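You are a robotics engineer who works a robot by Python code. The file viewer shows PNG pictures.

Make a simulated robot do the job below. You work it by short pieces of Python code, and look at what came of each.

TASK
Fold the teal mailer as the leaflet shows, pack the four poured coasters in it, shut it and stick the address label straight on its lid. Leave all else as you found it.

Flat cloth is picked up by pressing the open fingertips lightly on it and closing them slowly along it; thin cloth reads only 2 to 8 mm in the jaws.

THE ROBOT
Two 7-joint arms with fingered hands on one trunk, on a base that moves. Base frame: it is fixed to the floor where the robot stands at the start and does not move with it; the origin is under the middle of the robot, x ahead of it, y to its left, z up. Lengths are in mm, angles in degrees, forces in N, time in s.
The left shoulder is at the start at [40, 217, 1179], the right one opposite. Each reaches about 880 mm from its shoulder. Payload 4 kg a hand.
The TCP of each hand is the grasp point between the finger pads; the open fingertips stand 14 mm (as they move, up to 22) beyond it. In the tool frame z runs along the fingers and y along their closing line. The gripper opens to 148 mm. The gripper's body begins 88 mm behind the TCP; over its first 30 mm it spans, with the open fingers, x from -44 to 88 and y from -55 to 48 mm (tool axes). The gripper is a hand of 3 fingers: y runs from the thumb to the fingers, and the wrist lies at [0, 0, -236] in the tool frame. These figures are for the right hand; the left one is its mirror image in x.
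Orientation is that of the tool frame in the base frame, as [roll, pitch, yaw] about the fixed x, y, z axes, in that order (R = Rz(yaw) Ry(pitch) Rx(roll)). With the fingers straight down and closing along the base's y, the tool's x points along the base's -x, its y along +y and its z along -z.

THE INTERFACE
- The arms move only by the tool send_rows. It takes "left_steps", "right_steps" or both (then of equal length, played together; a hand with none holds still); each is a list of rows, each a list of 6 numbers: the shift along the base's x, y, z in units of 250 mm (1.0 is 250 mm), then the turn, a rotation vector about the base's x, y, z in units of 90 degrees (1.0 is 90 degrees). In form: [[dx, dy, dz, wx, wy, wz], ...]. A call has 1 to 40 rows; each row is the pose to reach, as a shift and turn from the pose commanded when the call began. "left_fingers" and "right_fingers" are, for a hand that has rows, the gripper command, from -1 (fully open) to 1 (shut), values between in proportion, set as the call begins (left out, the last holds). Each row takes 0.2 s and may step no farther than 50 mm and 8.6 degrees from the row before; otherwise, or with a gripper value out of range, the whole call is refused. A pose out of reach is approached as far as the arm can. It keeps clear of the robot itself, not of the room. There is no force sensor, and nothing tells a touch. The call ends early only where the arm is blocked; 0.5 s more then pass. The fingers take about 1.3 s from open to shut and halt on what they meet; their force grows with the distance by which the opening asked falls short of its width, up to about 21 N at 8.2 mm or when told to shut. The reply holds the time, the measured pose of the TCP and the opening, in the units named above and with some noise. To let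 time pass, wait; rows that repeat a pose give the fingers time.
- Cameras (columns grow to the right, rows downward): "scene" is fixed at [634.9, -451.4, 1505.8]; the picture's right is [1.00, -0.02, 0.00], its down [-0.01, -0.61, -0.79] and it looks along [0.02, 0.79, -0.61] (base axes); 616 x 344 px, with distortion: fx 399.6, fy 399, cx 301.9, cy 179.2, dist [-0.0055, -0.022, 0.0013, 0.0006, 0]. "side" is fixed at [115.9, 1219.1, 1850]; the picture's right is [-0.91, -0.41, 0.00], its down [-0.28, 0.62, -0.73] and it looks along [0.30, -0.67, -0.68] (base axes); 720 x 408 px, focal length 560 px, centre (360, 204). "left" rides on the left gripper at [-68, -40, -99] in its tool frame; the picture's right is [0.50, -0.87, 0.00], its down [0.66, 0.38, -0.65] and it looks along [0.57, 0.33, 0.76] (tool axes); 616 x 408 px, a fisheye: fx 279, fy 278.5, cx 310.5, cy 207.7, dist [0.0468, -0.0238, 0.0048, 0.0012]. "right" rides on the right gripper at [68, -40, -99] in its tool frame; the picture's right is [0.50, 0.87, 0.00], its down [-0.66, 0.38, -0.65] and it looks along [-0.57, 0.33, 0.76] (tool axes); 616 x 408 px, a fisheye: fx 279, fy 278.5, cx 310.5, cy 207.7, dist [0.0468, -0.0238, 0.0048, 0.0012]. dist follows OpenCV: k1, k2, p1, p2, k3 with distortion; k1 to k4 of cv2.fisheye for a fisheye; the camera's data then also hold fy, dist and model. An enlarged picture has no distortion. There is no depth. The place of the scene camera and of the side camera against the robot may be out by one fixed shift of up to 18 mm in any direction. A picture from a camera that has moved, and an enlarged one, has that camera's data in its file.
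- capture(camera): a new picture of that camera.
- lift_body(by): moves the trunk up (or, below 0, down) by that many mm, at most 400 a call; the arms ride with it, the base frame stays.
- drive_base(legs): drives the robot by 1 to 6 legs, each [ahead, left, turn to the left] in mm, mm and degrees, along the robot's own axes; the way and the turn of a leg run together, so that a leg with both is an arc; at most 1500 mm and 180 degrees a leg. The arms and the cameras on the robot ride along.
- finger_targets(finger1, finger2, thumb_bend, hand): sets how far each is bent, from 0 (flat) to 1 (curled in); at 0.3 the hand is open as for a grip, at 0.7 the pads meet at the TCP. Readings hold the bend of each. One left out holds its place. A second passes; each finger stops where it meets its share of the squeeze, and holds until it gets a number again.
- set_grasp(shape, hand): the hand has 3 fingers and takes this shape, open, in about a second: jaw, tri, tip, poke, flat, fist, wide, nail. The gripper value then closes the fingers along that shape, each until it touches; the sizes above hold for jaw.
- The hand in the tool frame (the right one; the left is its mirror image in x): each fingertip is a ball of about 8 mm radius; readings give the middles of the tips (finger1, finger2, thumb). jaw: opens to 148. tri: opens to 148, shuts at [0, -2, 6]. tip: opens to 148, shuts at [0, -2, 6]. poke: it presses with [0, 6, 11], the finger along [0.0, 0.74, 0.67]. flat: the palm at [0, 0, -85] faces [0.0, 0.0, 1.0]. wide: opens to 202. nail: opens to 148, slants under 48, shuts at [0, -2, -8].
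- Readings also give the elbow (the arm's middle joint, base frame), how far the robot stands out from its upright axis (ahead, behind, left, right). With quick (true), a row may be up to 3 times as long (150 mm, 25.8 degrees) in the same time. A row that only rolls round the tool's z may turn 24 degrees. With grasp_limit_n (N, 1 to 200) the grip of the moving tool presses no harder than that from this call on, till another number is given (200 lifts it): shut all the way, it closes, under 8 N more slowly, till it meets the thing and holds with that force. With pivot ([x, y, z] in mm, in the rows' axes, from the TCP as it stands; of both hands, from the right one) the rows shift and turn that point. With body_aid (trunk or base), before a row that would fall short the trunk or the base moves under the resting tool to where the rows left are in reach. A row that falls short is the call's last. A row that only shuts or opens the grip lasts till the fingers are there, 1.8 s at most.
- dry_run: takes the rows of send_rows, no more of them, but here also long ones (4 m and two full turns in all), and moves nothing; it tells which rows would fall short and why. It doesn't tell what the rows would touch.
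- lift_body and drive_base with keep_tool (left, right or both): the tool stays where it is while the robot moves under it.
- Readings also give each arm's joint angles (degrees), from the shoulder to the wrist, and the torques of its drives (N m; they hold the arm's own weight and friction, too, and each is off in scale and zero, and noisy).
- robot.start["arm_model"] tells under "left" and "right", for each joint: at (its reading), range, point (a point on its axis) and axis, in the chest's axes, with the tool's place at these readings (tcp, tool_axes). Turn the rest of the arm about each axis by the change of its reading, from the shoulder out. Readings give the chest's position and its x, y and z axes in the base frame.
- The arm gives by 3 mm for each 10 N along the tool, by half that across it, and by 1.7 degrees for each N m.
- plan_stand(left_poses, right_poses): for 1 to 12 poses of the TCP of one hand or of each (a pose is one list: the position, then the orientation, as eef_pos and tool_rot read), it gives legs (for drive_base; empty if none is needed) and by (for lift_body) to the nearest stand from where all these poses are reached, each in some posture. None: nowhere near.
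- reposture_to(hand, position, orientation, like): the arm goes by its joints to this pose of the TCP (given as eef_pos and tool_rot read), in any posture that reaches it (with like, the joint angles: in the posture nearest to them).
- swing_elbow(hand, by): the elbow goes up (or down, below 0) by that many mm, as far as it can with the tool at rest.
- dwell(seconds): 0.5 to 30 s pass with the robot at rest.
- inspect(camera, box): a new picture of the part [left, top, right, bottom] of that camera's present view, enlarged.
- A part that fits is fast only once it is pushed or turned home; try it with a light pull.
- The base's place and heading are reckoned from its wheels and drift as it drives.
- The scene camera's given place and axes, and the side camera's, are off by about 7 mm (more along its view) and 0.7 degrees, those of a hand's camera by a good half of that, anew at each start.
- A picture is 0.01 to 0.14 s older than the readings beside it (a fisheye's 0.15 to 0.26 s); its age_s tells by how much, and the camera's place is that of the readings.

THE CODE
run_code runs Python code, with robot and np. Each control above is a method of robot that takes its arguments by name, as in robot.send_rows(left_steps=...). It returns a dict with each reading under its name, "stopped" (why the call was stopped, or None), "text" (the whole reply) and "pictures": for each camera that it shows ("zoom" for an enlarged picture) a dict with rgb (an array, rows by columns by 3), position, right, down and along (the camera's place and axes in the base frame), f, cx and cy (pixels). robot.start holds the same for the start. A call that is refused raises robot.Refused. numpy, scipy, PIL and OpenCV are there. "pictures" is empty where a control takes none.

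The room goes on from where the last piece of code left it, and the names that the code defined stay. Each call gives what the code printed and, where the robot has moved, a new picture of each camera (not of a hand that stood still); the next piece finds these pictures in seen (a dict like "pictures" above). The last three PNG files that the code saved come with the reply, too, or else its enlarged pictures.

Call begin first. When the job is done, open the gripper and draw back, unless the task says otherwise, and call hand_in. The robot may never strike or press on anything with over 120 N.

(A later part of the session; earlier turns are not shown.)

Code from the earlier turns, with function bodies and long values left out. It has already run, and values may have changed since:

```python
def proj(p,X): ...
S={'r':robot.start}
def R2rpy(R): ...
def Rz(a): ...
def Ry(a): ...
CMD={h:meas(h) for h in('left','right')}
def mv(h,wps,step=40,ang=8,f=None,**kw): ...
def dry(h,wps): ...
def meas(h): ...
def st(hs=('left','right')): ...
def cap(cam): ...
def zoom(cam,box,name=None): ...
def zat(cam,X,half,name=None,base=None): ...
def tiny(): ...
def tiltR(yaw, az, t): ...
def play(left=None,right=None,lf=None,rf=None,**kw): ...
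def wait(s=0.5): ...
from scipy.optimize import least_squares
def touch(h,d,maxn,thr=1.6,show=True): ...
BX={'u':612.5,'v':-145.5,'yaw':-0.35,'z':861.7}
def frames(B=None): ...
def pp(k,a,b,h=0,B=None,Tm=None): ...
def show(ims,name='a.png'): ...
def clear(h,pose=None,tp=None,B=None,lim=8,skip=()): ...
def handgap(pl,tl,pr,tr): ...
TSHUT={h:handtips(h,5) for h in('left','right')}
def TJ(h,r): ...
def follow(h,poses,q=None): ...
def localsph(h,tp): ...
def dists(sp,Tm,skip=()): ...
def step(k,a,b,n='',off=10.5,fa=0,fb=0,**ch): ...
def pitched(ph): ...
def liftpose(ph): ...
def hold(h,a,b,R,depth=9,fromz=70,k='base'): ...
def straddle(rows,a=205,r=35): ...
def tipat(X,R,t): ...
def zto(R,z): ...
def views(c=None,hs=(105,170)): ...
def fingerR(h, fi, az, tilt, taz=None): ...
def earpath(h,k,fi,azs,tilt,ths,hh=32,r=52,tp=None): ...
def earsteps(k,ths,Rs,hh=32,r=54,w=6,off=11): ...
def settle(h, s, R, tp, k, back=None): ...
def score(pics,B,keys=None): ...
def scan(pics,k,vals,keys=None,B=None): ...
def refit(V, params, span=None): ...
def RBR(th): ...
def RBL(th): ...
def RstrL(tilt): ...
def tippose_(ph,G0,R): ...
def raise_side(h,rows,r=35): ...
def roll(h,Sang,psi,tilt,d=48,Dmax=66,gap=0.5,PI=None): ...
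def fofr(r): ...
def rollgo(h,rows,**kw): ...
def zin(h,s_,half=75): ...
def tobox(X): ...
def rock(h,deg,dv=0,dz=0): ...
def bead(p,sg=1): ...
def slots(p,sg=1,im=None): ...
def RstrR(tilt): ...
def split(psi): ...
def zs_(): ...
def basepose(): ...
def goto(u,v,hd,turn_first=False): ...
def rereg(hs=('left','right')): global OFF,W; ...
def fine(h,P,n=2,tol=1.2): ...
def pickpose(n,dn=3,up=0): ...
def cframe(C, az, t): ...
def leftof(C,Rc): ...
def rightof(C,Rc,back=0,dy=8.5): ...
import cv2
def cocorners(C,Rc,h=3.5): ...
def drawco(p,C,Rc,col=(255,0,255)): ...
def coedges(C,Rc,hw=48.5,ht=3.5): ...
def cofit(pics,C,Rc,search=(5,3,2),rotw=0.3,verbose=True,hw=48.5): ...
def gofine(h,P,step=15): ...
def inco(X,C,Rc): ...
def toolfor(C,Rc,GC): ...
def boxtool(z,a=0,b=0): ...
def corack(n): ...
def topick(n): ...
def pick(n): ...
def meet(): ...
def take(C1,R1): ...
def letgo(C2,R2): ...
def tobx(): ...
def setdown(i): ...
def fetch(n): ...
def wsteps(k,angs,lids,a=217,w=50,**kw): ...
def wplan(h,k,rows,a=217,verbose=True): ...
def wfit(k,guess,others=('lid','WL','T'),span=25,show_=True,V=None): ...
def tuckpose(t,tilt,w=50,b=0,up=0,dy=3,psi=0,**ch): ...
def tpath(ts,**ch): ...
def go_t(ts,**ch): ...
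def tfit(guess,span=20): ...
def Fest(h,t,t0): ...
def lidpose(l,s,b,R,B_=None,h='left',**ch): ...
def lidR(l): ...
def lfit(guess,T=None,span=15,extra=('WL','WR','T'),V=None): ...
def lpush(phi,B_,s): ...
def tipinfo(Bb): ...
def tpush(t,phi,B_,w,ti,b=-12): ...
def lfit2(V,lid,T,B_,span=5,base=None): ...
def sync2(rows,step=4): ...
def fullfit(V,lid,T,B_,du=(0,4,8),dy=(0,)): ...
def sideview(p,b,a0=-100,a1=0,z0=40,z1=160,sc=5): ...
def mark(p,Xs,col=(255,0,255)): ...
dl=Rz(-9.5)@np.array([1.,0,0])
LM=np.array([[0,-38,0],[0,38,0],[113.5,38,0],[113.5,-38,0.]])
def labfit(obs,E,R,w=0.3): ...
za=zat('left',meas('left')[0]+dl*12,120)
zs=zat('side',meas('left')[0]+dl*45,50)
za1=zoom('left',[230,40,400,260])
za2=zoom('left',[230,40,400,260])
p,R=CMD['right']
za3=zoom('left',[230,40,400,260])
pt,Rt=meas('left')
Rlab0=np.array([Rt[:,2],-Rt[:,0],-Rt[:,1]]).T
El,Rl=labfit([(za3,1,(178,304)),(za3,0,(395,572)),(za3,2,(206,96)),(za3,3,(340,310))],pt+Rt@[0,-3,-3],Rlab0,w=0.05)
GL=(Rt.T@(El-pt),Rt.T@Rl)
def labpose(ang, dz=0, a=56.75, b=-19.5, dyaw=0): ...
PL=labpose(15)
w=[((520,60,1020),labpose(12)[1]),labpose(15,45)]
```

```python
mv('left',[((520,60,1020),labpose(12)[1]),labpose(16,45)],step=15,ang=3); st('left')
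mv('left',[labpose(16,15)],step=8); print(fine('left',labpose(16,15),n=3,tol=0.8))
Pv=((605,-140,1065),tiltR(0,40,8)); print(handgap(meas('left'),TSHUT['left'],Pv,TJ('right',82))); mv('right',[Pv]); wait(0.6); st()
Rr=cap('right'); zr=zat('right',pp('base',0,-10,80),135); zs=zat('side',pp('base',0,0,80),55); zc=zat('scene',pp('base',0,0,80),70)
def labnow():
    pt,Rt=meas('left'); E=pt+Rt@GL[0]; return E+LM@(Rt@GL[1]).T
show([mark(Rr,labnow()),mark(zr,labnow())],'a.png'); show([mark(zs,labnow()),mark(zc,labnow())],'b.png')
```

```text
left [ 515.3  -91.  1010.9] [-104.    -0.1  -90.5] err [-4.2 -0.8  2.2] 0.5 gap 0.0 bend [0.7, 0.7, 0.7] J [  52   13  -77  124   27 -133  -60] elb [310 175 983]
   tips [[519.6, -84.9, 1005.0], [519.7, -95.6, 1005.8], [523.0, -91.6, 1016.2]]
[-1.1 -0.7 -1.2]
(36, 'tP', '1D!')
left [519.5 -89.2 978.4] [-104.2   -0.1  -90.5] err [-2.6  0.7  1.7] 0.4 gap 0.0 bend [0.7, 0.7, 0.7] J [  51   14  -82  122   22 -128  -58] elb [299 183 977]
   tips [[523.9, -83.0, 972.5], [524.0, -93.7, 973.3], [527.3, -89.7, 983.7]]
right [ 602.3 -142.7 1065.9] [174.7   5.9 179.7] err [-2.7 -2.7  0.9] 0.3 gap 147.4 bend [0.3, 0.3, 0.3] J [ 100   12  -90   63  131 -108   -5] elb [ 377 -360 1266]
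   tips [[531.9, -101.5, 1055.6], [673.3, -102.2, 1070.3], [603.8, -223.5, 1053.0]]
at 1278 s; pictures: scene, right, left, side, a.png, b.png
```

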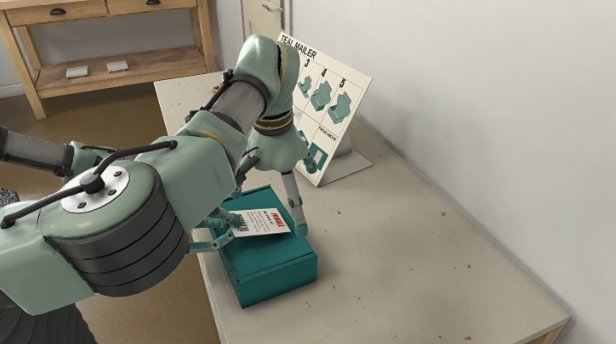

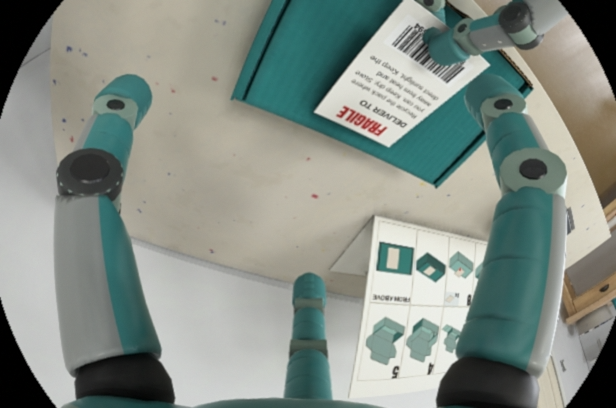

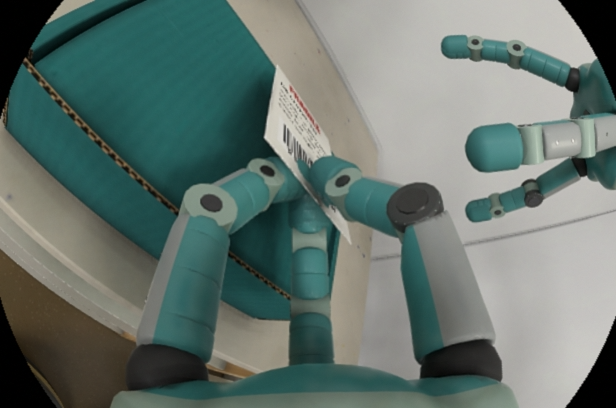

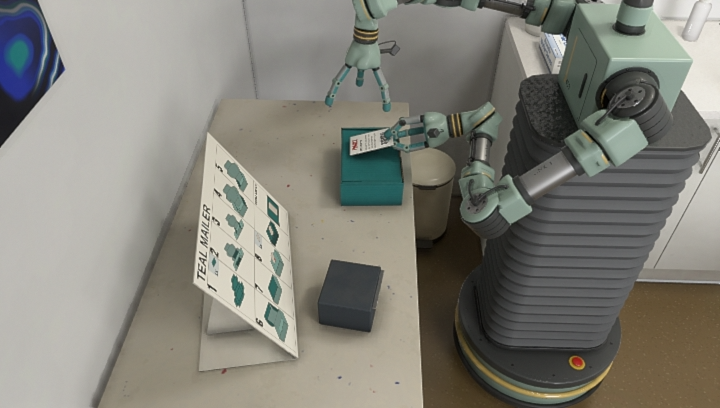

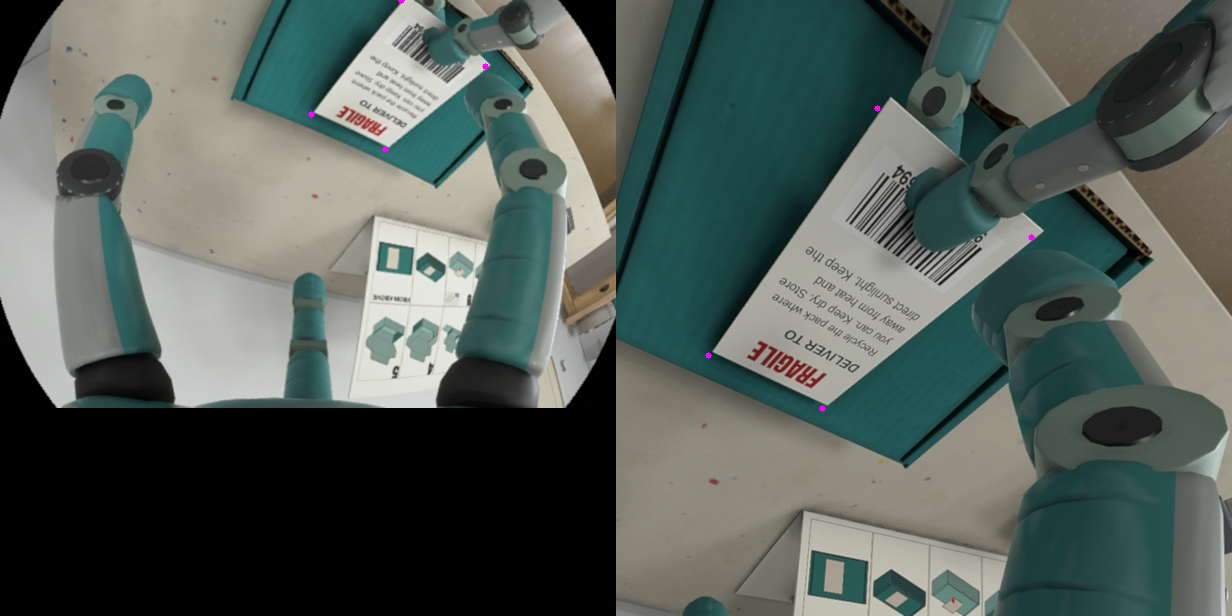

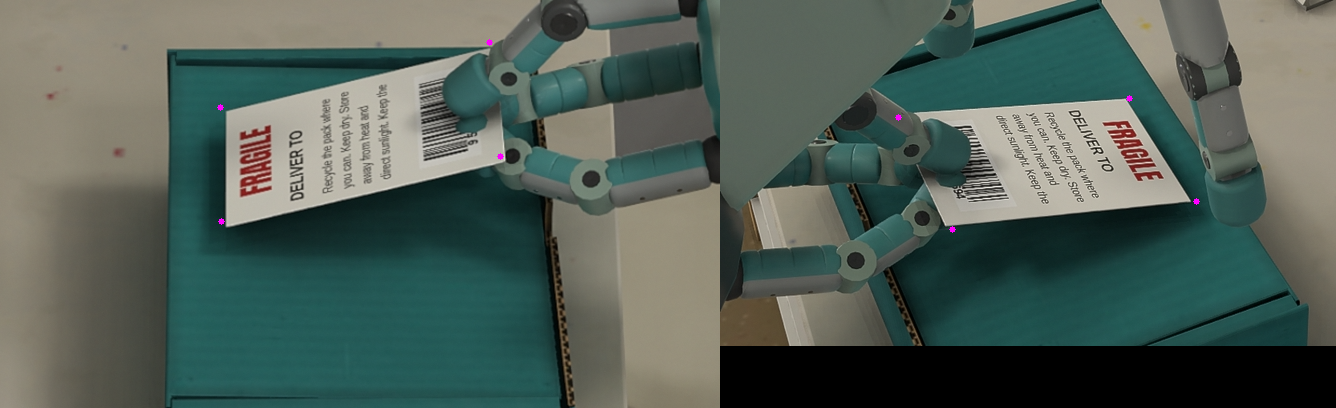

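```python
def linefit_top(p,z,P0,P1,half=5,n=24,pol=None):
    # strongest edge near the segment P0-P1 (box coords a,b) in the plane z; returns points in box coords
    Rb,tb=frames()['base']; P0=np.array(P0,float); P1=np.array(P1,float); d=(P1-P0)/np.linalg.norm(P1-P0); nn=np.array([-d[1],d[0]]); im=cv2.GaussianBlur(p['rgb'].astype(np.float32).sum(2),(0,0),0.7); out=[]
    ss=np.arange(-half,half,0.1)
    for t in np.linspace(0,1,n):
        Q=P0+(P1-P0)*t+ss[:,None]*nn; zz=(z(Q[:,0]) if callable(z) else np.full(len(Q),z))-tb[2]; X=np.c_[Q,zz]@Rb.T+tb; uv=proj(p,X).astype(np.float32)
        if uv.min()<2 or uv[:,0].max()>im.shape[1]-3 or uv[:,1].max()>im.shape[0]-3: continue
        pr=cv2.remap(im,uv[None,:,0],uv[None,:,1],cv2.INTER_LINEAR)[0]
        if pol=='dark': g=-np.convolve(pr,np.ones(11)/11,'valid'); j=g.argmax()+5
        else: g=pr[8:]-pr[:-8]; g=np.abs(g) if pol is None else g*pol; j=g.argmax()+4
        out.append(Q[j])
    out=np.array(out)
    if len(out)<6: return None
    s=(out-P0)@d; o=(out-P0)@nn; c=least_squares(lambda x:x[0]+x[1]*(s-s.mean())-o,[np.median(o),0],loss='cauchy',f_scale=0.3).x
    return dict(mid=(P0+d*s.mean()+nn*c[0]).round(1).tolist(),ang=round(float(np.degrees(c[1])),2),res=round(float(np.median(np.abs(c[0]+c[1]*(s-s.mean())-o))),2))
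def labreport(p,zf):
    Q=np.array([tobox(x) for x in labnow()]); zl=lambda a: BX['z']+np.interp(a,[Q[0,0],Q[3,0]],[Q[0,2],Q[3,2]]) if zf is None else zf(a)
    print(p['cam'])
    print('  label far ',linefit_top(p,zl,Q[3,:2]+[0,6],Q[2,:2]-[0,6]))
    print('  label right',linefit_top(p,zl,Q[0,:2]+[20,0],Q[3,:2]-[6,0])); print('  label left ',linefit_top(p,zl,Q[1,:2]+[20,0],Q[2,:2]-[6,0]))
    print('  lid back  ',linefit_top(p,935.5,(77,-95),(77,95),half=7))
    print('  slit right',linefit_top(p,935,(10,-109.5),(70,-109.5),half=6,pol='dark')); print('  slit left ',linefit_top(p,935,(10,109.5),(70,109.5),half=6,pol='dark'))
print(np.array([tobox(x) for x in labnow()]).round(1))
zs=zat('side',pp('base',0,0,75),68); zc=zat('scene',pp('base',0,0,75),85)
for p in(Rr,zr,zs,zc): labreport(p,None)
tiny()
```

```text
[[-52.2 -56.5 120.1]
 [-52.3  19.5 119.7]
 [ 56.9  19.5  88.7]
 [ 57.  -56.5  89.1]]
right
  label far  {'mid': [53.3, -18.5], 'ang': -0.05, 'res': 0.13}
  label right {'mid': [9.4, -56.3], 'ang': -0.5, 'res': 0.08}
  label left  {'mid': [9.3, 19.5], 'ang': -0.45, 'res': 0.09}
  lid back   {'mid': [77.3, 0.0], 'ang': 0.09, 'res': 0.1}
  slit right {'mid': [40.0, -110.4], 'ang': -0.18, 'res': 0.06}
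  slit left  {'mid': [40.0, 108.9], 'ang': 0.96, 'res': 0.14}
right
  label far  {'mid': [53.4, -18.5], 'ang': -0.05, 'res': 0.07}
  label right {'mid': [9.4, -55.9], 'ang': -0.4, 'res': 0.04}
  label left  {'mid': [9.3, 19.9], 'ang': -0.44, 'res': 0.07}
  lid back   {'mid': [77.5, 0.0], 'ang': 0.04, 'res': 0.05}
  slit right {'mid': [20.4, -110.0], 'ang': 0.11, 'res': 0.05}
  slit left  {'mid': [40.0, 109.2], 'ang': 1.66, 'res': 0.05}
side
  label far  {'mid': [55.2, -18.5], 'ang': -0.51, 'res': 0.03}
  label right {'mid': [9.4, -53.3], 'ang': 0.2, 'res': 0.15}
  label left  {'mid': [9.3, 23.9], 'ang': -0.05, 'res': 0.09}
  lid back   {'mid': [78.5, 0.0], 'ang': 0.5, 'res': 0.15}
  slit right {'mid': [40.0, -109.0], 'ang': -3.22, 'res': 0.11}
  slit left  {'mid': [40.0, 108.3], 'ang': -0.93, 'res': 0.06}
scene
  label far  {'mid': [54.6, -18.5], 'ang': -0.19, 'res': 0.04}
  label right {'mid': [9.4, -54.9], 'ang': -0.92, 'res': 0.13}
  label left  {'mid': [9.3, 20.7], 'ang': -1.16, 'res': 0.24}
  lid back   {'mid': [78.4, 0.0], 'ang': -0.04, 'res': 0.07}
  slit right {'mid': [40.0, -108.5], 'ang': 0.17, 'res': 0.02}
  slit left  {'mid': [40.0, 108.9], 'ang': 1.7, 'res': 0.08}
at 1278 s; pictures: t.png
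```

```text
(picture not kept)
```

```python
CORR=dict(a=56.75+3.3,b=-19.5-0.8,dyaw=0.35)
P=labpose(16,4,**CORR); print(gofine('left',P,step=4)); wait(0.6); st('left')
zr=zat('right',pp('base',0,-10,80),135); zs=zat('side',pp('base',0,0,75),68); zc=zat('scene',pp('base',0,0,75),85)
print(np.array([tobox(x) for x in labnow()]).round(1))
for p in(zr,zs,zc): labreport(p,None)
zl=zoom('left',[200,40,420,260]); show([zr,zl],'a.png')
```

```text
[-0.1 -0.  -1. ]
left [522.  -92.2 968.5] [-104.2   -0.1  -90.4] err [-5.6 -1.5  1.6] 0.4 gap 0.0 bend [0.7, 0.7, 0.7] J [  52   15  -84  120   22 -126  -57] elb [306 187 983]
   tips [[526.3, -86.0, 962.6], [526.4, -96.7, 963.4], [529.7, -92.7, 973.8]]
[[-49.8 -59.6 110.2]
 [-50.1  16.4 109.8]
 [ 59.1  16.6  78.8]
 [ 59.4 -59.4  79.2]]
right
  label far  {'mid': [58.9, -21.4], 'ang': -0.07, 'res': 0.11}
  label right {'mid': [11.8, -58.1], 'ang': -0.48, 'res': 0.04}
  label left  {'mid': [11.5, 18.3], 'ang': -0.61, 'res': 0.05}
  lid back   {'mid': [77.3, 0.0], 'ang': 0.08, 'res': 0.06}
  slit right {'mid': [20.4, -110.0], 'ang': 0.03, 'res': 0.01}
  slit left  {'mid': [40.0, 109.0], 'ang': 1.61, 'res': 0.08}
side
  label far  {'mid': [60.0, -21.4], 'ang': -0.63, 'res': 0.05}
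  label right {'mid': [11.8, -57.9], 'ang': -0.12, 'res': 0.19}
  label left  {'mid': [11.5, 19.4], 'ang': -0.2, 'res': 0.13}
  lid back   {'mid': [78.5, 0.0], 'ang': 0.5, 'res': 0.15}
  slit right {'mid': [40.0, -109.0], 'ang': -2.94, 'res': 0.09}
  slit left  {'mid': [40.0, 108.3], 'ang': -0.91, 'res': 0.06}
scene
  label far  {'mid': [59.9, -21.4], 'ang': -0.31, 'res': 0.05}
  label right {'mid': [11.8, -56.2], 'ang': -0.99, 'res': 0.12}
  label left  {'mid': [11.5, 19.6], 'ang': -1.11, 'res': 0.22}
  lid back   {'mid': [78.4, 0.0], 'ang': -0.04, 'res': 0.07}
  slit right {'mid': [40.0, -108.5], 'ang': 0.17, 'res': 0.02}
  slit left  {'mid': [40.0, 108.9], 'ang': 1.63, 'res': 0.08}
at 1281 s; pictures: scene, left, side, a.png
```

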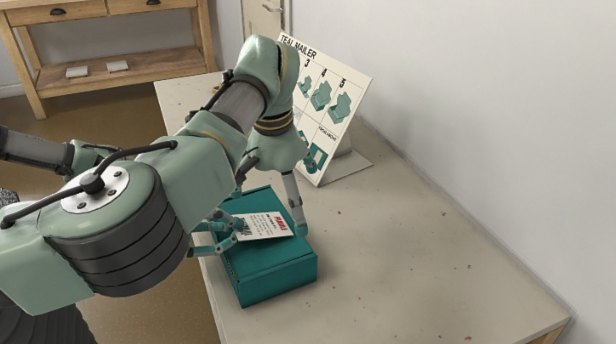

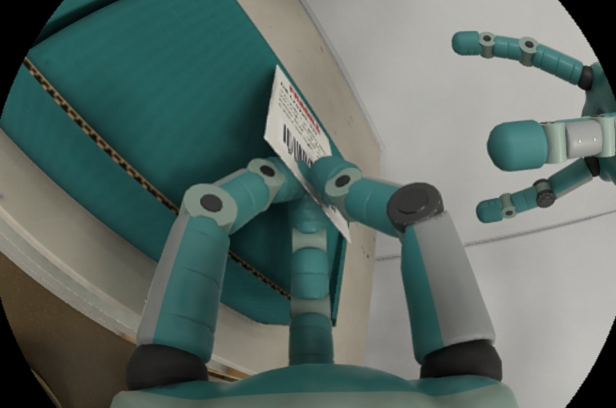

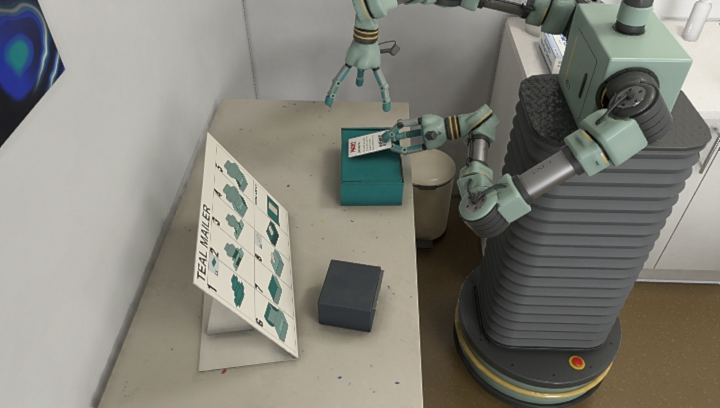

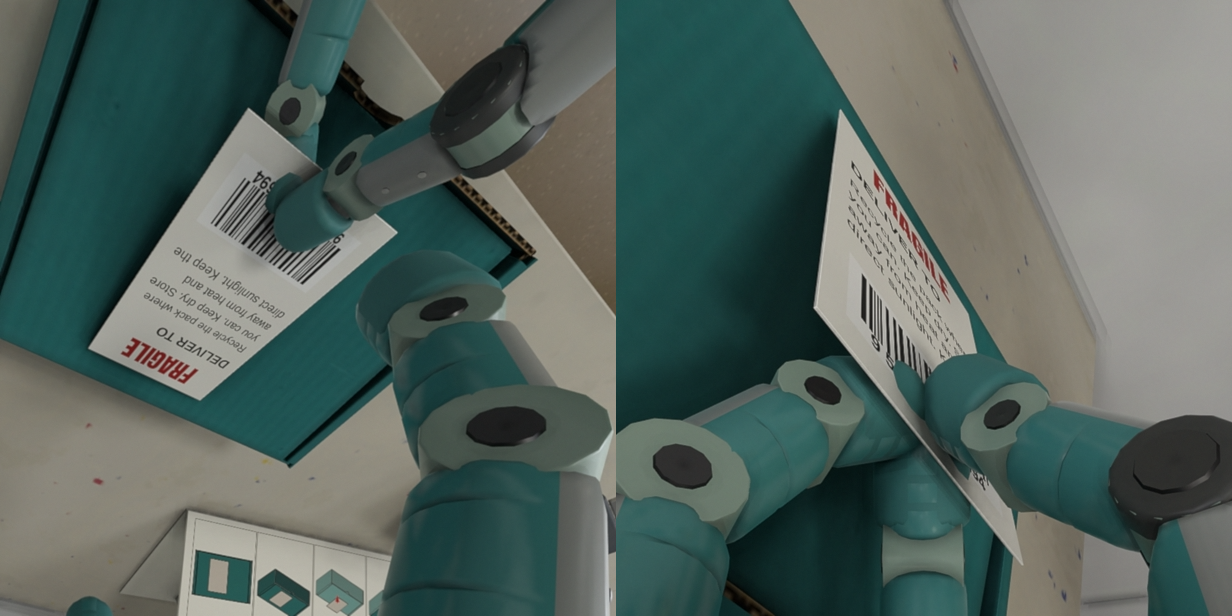

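```python
p,R=CMD['left']; ea=Rz(BX['yaw'])@np.array([1.,0,0]); eb=Rz(BX['yaw'])@np.array([0,1.,0])
p2=p-ea*2.0-eb*0.2; R2=Rz(0.3)@R
mv('left',[(p2+[0,0,-2],R2)],step=2); wait(0.6)
zr=zat('right',pp('base',0,-10,80),135); print(np.array([tobox(x) for x in labnow()]).round(1)); labreport(zr,None)
mv('left',[(p2+[0,0,-6],R2)],step=1.5); wait(0.6); st('left')
zr=zat('right',pp('base',0,-10,80),135); zs=zat('side',pp('base',0,0,75),68); zc=zat('scene',pp('base',0,0,75),85)
print(np.array([tobox(x) for x in labnow()]).round(1))
for p in(zr,zc): labreport(p,None)
zl=zoom('left',[200,40,420,260]); show([zr,zl],'a.png'); show([zat('side',pp('base',10,-20,80),35),zat('scene',pp('base',10,-20,80),45)],'b.png')
```

```text
[[-50.9 -59.8 107.6]
 [-51.7  16.1 107. ]
 [ 57.4  17.1  75.9]
 [ 58.2 -58.9  76.4]]
right
  label far  {'mid': [57.9, -20.9], 'ang': -0.12, 'res': 0.07}
  label right {'mid': [10.6, -57.5], 'ang': -0.5, 'res': 0.04}
  label left  {'mid': [9.8, 19.1], 'ang': -0.48, 'res': 0.04}
  lid back   {'mid': [77.3, 0.0], 'ang': 0.09, 'res': 0.08}
  slit right {'mid': [20.4, -110.0], 'ang': 0.0, 'res': 0.0}
  slit left  {'mid': [40.0, 109.0], 'ang': 1.59, 'res': 0.05}
left [521.4 -93.1 962.5] [-104.3   -0.2  -90. ] err [-4.2 -2.1  1.6] 0.4 gap 0.0 bend [0.7, 0.7, 0.7] J [  51   14  -84  119   21 -126  -56] elb [303 184 976]
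   tips [[525.7, -86.9, 956.5], [525.9, -97.6, 957.4], [529.2, -93.6, 967.8]]
[[-50.2 -60.5 104.3]
 [-51.   15.5 103.7]
 [ 58.2  16.4  72.6]
 [ 59.  -59.6  73.1]]
right
  label far  {'mid': [57.7, -21.6], 'ang': -0.42, 'res': 0.07}
  label right {'mid': [11.4, -58.1], 'ang': 0.04, 'res': 0.03}
  label left  {'mid': [10.6, 18.4], 'ang': 0.34, 'res': 0.04}
  lid back   {'mid': [77.3, 0.0], 'ang': 0.09, 'res': 0.07}
  slit right {'mid': [20.4, -110.0], 'ang': -0.07, 'res': 0.01}
  slit left  {'mid': [40.0, 109.0], 'ang': 1.53, 'res': 0.06}
scene
  label far  {'mid': [58.8, -21.6], 'ang': -0.38, 'res': 0.05}
  label right {'mid': [11.4, -56.1], 'ang': 0.35, 'res': 0.15}
  label left  {'mid': [10.6, 19.9], 'ang': 0.21, 'res': 0.18}
  lid back   {'mid': [78.4, 0.0], 'ang': -0.02, 'res': 0.07}
  slit right {'mid': [40.0, -108.5], 'ang': 0.17, 'res': 0.02}
  slit left  {'mid': [40.0, 108.9], 'ang': 1.68, 'res': 0.08}
at 1284 s; pictures: scene, left, side, a.png, b.png
```

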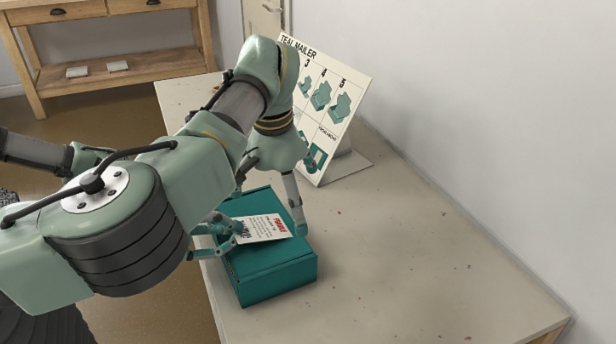

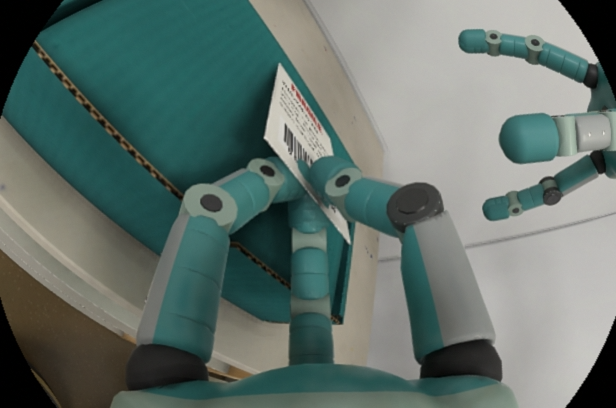

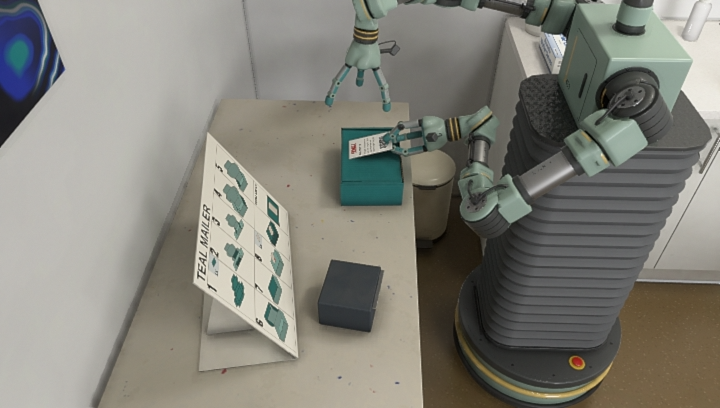

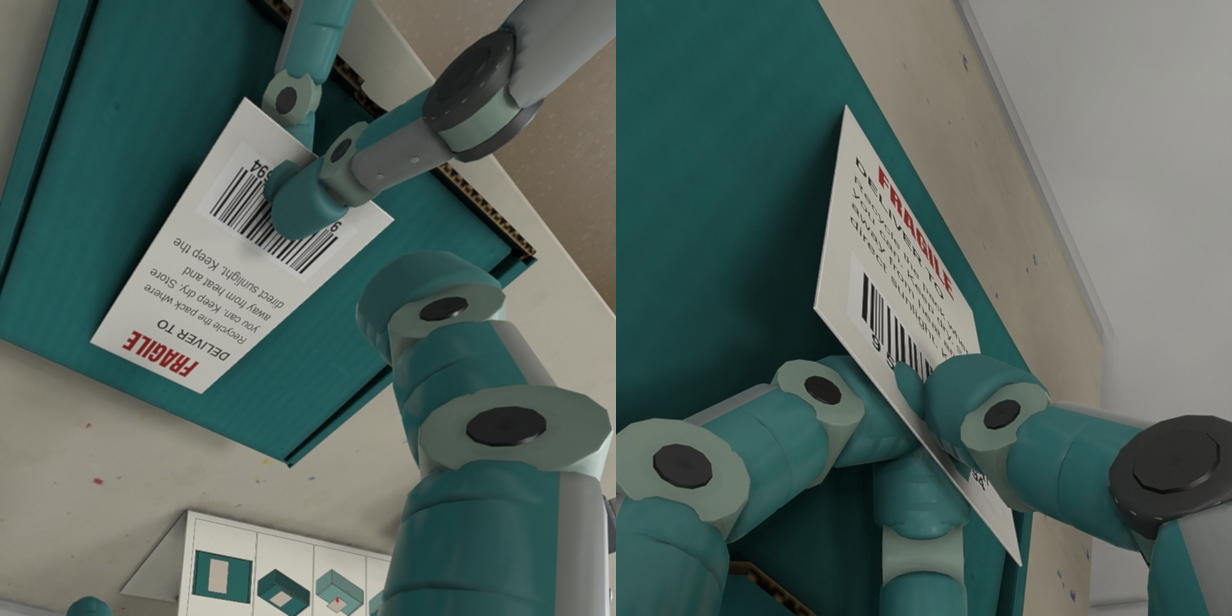

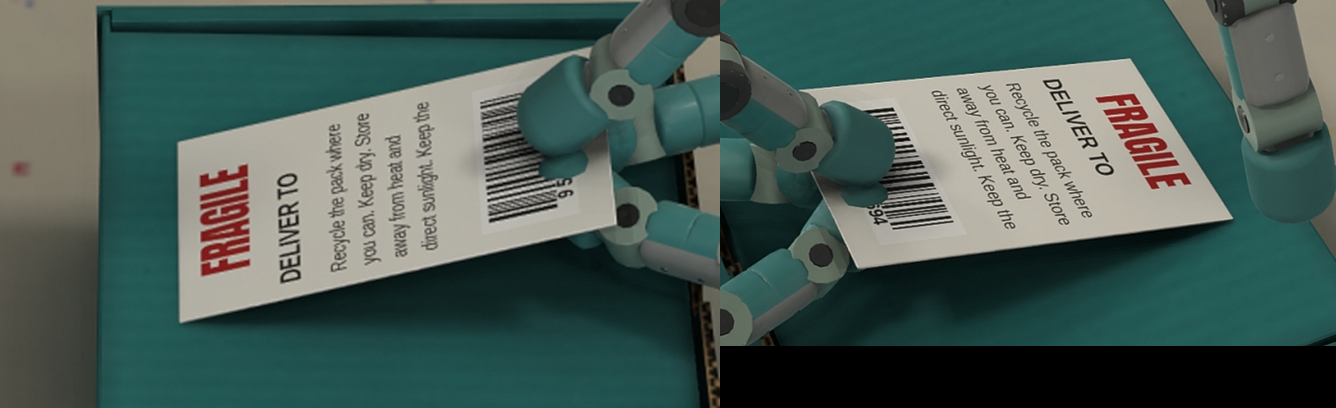

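```python
Rpin=tiltR(-35,55,25); cpt=Rpin@np.array([0,-13,18.]); Xp=pp('base',52,-19.5,0); Xp[2]=938
Ppin=(Xp-cpt,Rpin); print(Ppin[0], handgap(meas('left'),TSHUT['left'],Ppin,TSHUT['right']), clear('right',Ppin,TSHUT['right'],lim=20))
w=[(Ppin[0]+[0,-25,70],Rpin),(Ppin[0]+[0,0,10],Rpin)]; t=dry('right',w+[Ppin]); print(t[:200])
if 'every row' in t:
    play(right=[CMD['right']]*2,rf=1,grasp_limit_n=200); wait(0.5); print(S['r']['right_finger_gap'],S['r']['left_fingertips'])
    mv('right',w,step=20); print(fine('right',w[-1],n=3,tol=0.8)); wait(0.5)
    show([zat('side',pp('base',30,-20,85),35),zat('scene',pp('base',30,-20,85),45)],'b.png'); show([zoom('left',[200,40,420,260]),zoom('right',[200,60,420,280])],'a.png')
```

```text
[623.6 -83.  959.8] (9, 'tP', 'cam') {'B': ('2D!', 16), 'lid': ('tD!', 8)}
every row is in reach
right fingertips at the last pose, as now bent (base frame): [[549.0, 204.0, 973.0], [687.0, 171.0, 973.0], [592.0, 79.0, 921.0]]
0.2 [[-6.2, 4.7, 5.6], [4.5, 3.9, 5.6], [0.5, -7.0, 6.2]]
[ 0.   0.  -0.5]
at 1295 s; pictures: scene, right, side, b.png, a.png
```

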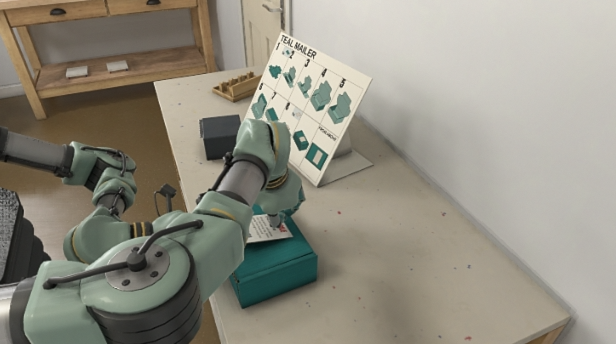

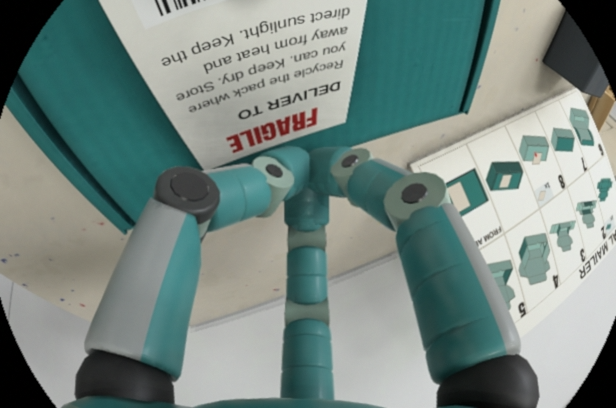

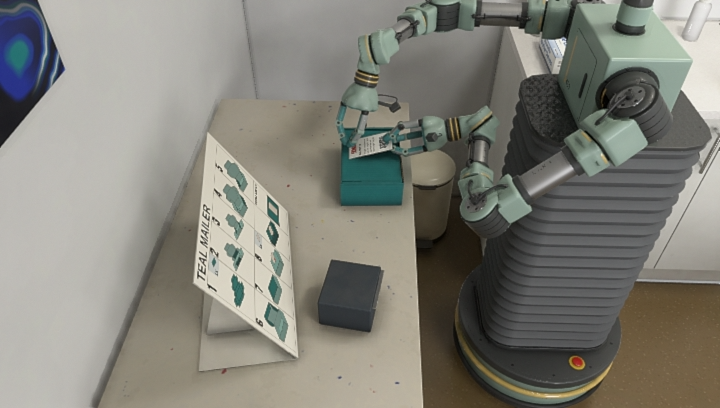

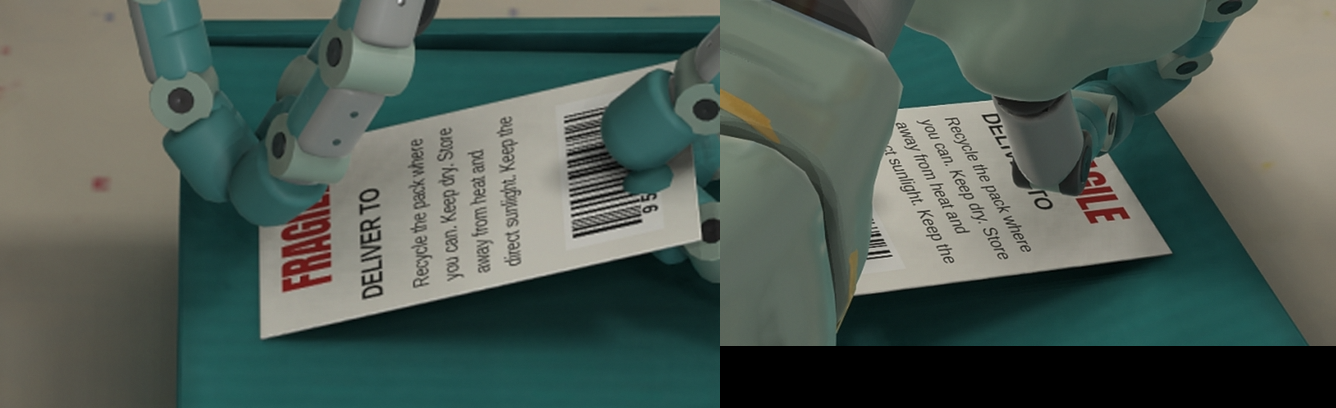

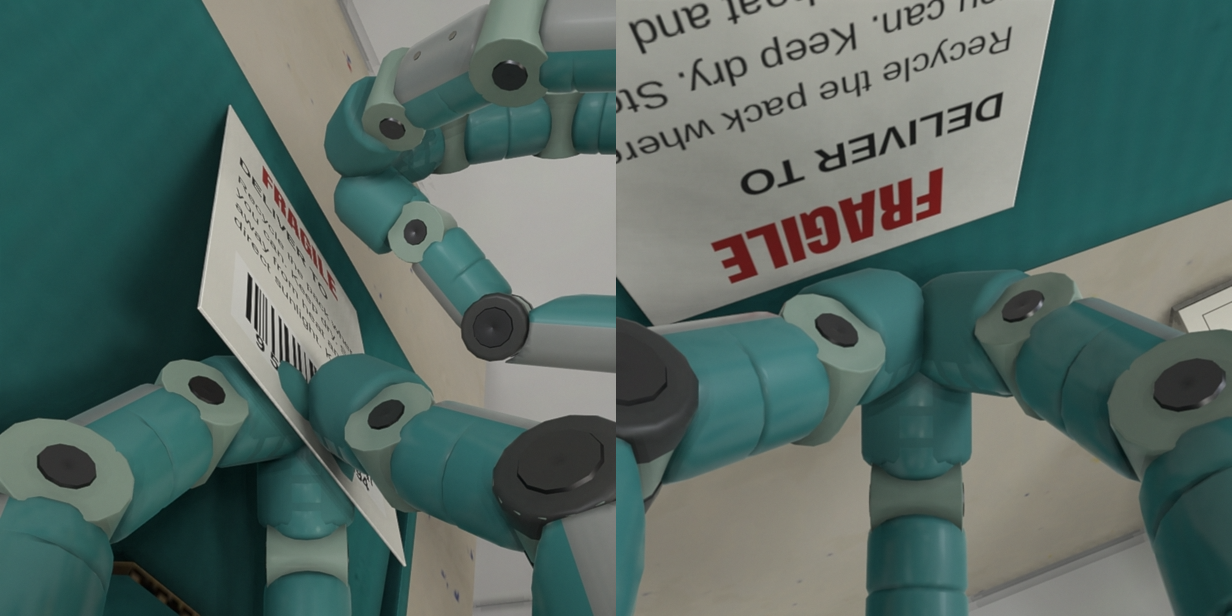

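```python
Rpin=tiltR(5,68,24); cpt=Rpin@np.array([1,-12,18.]); Ppin=(Xp-cpt,Rpin)
print(Ppin[0], handgap(meas('left'),TJ('left',22),(Ppin[0]-[0,0,5],Rpin),TSHUT['right']))
w=[(Ppin[0]+[0,0,14],Rpin),(Ppin[0]+[0,0,7],Rpin)]; t=dry('right',w+[(Ppin[0]-[0,0,6],Rpin)]); print(t[:200])
if 'every row' in t:
    mv('right',w[:1],step=10,ang=5); print(gofine('right',w[1],step=4)); 
    touch('right',[0,0,-1.3],12,thr=1.3); st(); print(S['r']['left_fingertips']); wait(0.5)
    show([zat('side',pp('base',30,-20,85),35),zat('scene',pp('base',30,-20,85),45)],'b.png'); show([zoom('left',[200,40,420,260]),zoom('right',[200,60,420,280])],'a.png')
```

```text
[618.  -82.1 959. ] (28, 'tD!', '1P')
every row is in reach
right fingertips at the last pose, as now bent (base frame): [[598.0, 151.0, 949.0], [607.0, 153.0, 951.0], [606.0, 144.0, 947.0]]
[-0.3 -0.3 -0.4]
[620.2 -79.5 963.2] meas [617.9 -82.8 965.1] F 0 tips z [960.3 962.3 958.2]
[620.2 -79.5 961.9] meas [619.2 -80.9 962.9] F -0.9 tips z [958.1 960.1 956. ]
[620.2 -79.5 960.6] meas [619.8 -82.  962.2] F -1.3 tips z [957.4 959.4 955.3]
[620.2 -79.5 959.3] meas [619.3 -82.6 961.8] F -0.4 tips z [957.  959.  954.9]
[620.2 -79.5 958. ] meas [620.3 -81.7 959.5] F -0.7 tips z [954.7 956.7 952.6]
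[620.2 -79.5 956.7] meas [618.5 -81.3 957.5] F 0.2 tips z [952.7 954.7 950.6]
[620.2 -79.5 955.4] meas [619.3 -81.1 956.4] F -0.1 tips z [951.6 953.6 949.5]
[620.2 -79.5 954.1] meas [617.5 -81.3 955.1] F -0.0 tips z [950.3 952.3 948.2]
[620.2 -79.5 952.8] meas [618.8 -82.6 954.7] F 1.0 tips z [949.9 951.9 947.8]
[620.2 -79.5 951.5] meas [618.9 -82.7 954.6] F 3.1 tips z [949.7 951.8 947.7]
left [521.3 -93.1 962.5] [-104.3   -0.2  -90.1] err [-4.3 -2.1  1.6] 0.4 gap 0.0 bend [0.7, 0.7, 0.7] J [  51   14  -84  118   20 -126  -56] elb [301 185 980]
   tips [[525.6, -86.9, 956.5], [525.8, -97.6, 957.4], [529.1, -93.6, 967.8]]
right [618.9 -82.7 954.6] [ 158.1   10.6 -177.4] err [-1.3 -3.2  3.1] 0.4 gap 0.2 bend [0.71, 0.71, 0.71] J [ 84  14 -83  66 113 -82 -22] elb [ 377 -366 1168]
   tips [[615.7, -78.3, 949.7], [625.9, -78.7, 951.8], [620.5, -87.3, 947.7]]
[[-6.2, 4.7, 5.6], [4.5, 3.9, 5.6], [0.5, -7.0, 6.2]]
at 1304 s; pictures: scene, right, side, b.png, a.png
```

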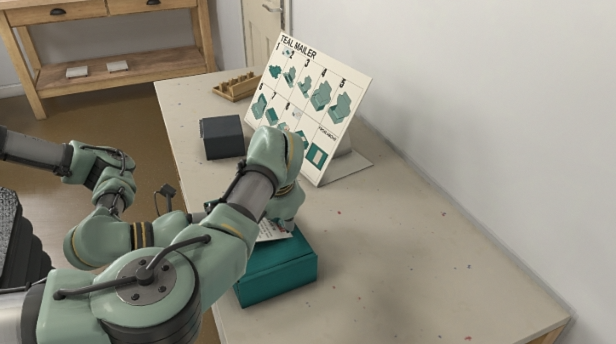

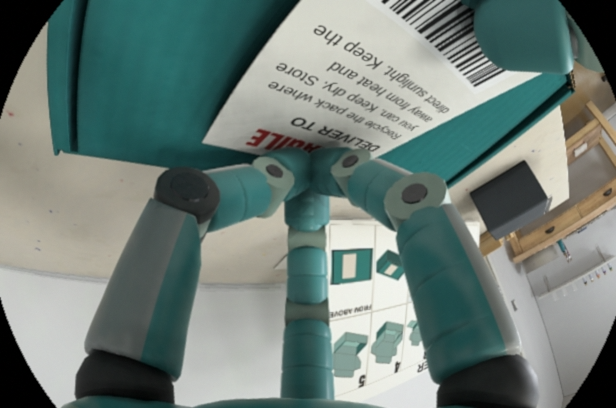

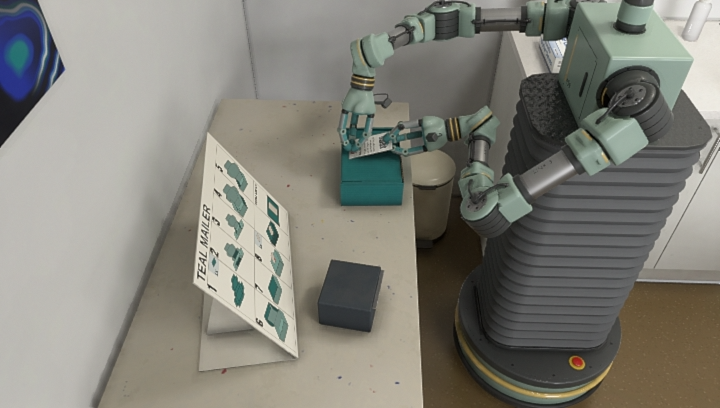

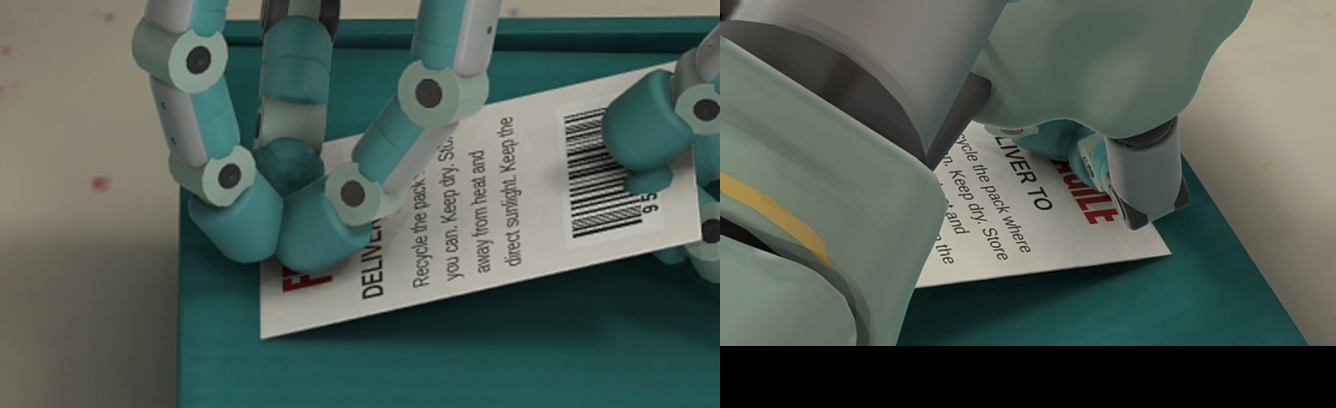

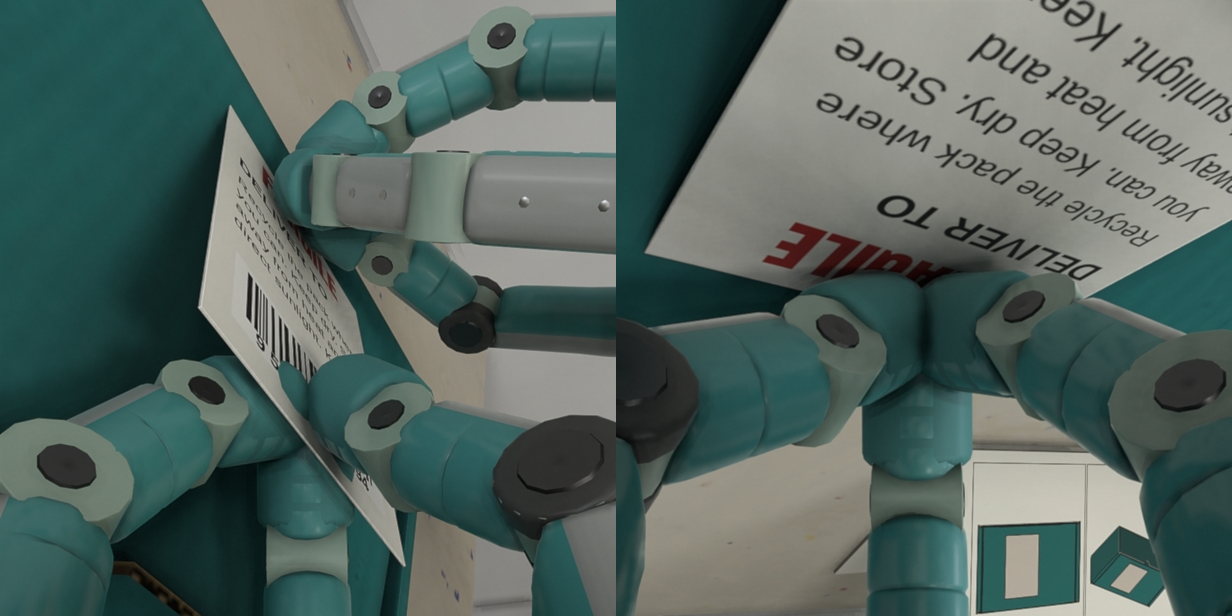

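```python
p,R=CMD['right']; mv('right',[(p-[0,0,0.8],R)])
play(left=[CMD['left']]*2,lf=fofr(15)); wait(0.6); print(S['r']['left_fingertips']); a1=zat('side',pp('base',0,-20,85),40)
p,R=CMD['left']; mv('left',[(p-R[:,2]*14+[0,0,-1],R),(p-R[:,2]*26+[0,0,-3],R)],step=3); a2=zat('side',pp('base',0,-20,85),40)
mv('left',[(p-R[:,2]*50+[0,0,-2],R)],step=5); wait(0.6); st()
a3=zat('side',pp('base',0,-20,85),40); show([a1,a2],'a.png'); show([a3,zoom('left',[200,40,420,260])],'b.png')
```

```text
[[-13.0, 8.4, 6.0], [13.4, 8.1, 5.6], [0.5, -15.8, 6.3]]
left [474.4 -92.7 973.1] [-104.3   -0.2  -90.1] err [-2.8 -1.6  1.8] 0.4 gap 13.8 bend [0.66, 0.66, 0.66] J [  44   12  -82  127   20 -136  -58] elb [275 172 947]
   tips [[478.2, -79.7, 963.4], [477.8, -106.1, 963.9], [484.4, -93.1, 986.9]]
right [618.3 -83.1 951.7] [ 158.1   10.6 -177.4] err [-1.9 -3.6  1. ] 0.4 gap 0.2 bend [0.71, 0.71, 0.71] J [ 83  14 -83  65 112 -81 -22] elb [ 378 -368 1165]
   tips [[615.2, -78.7, 946.8], [625.3, -79.1, 948.9], [619.9, -87.7, 944.8]]
at 1311 s; pictures: scene, left, side, a.png, b.png
```

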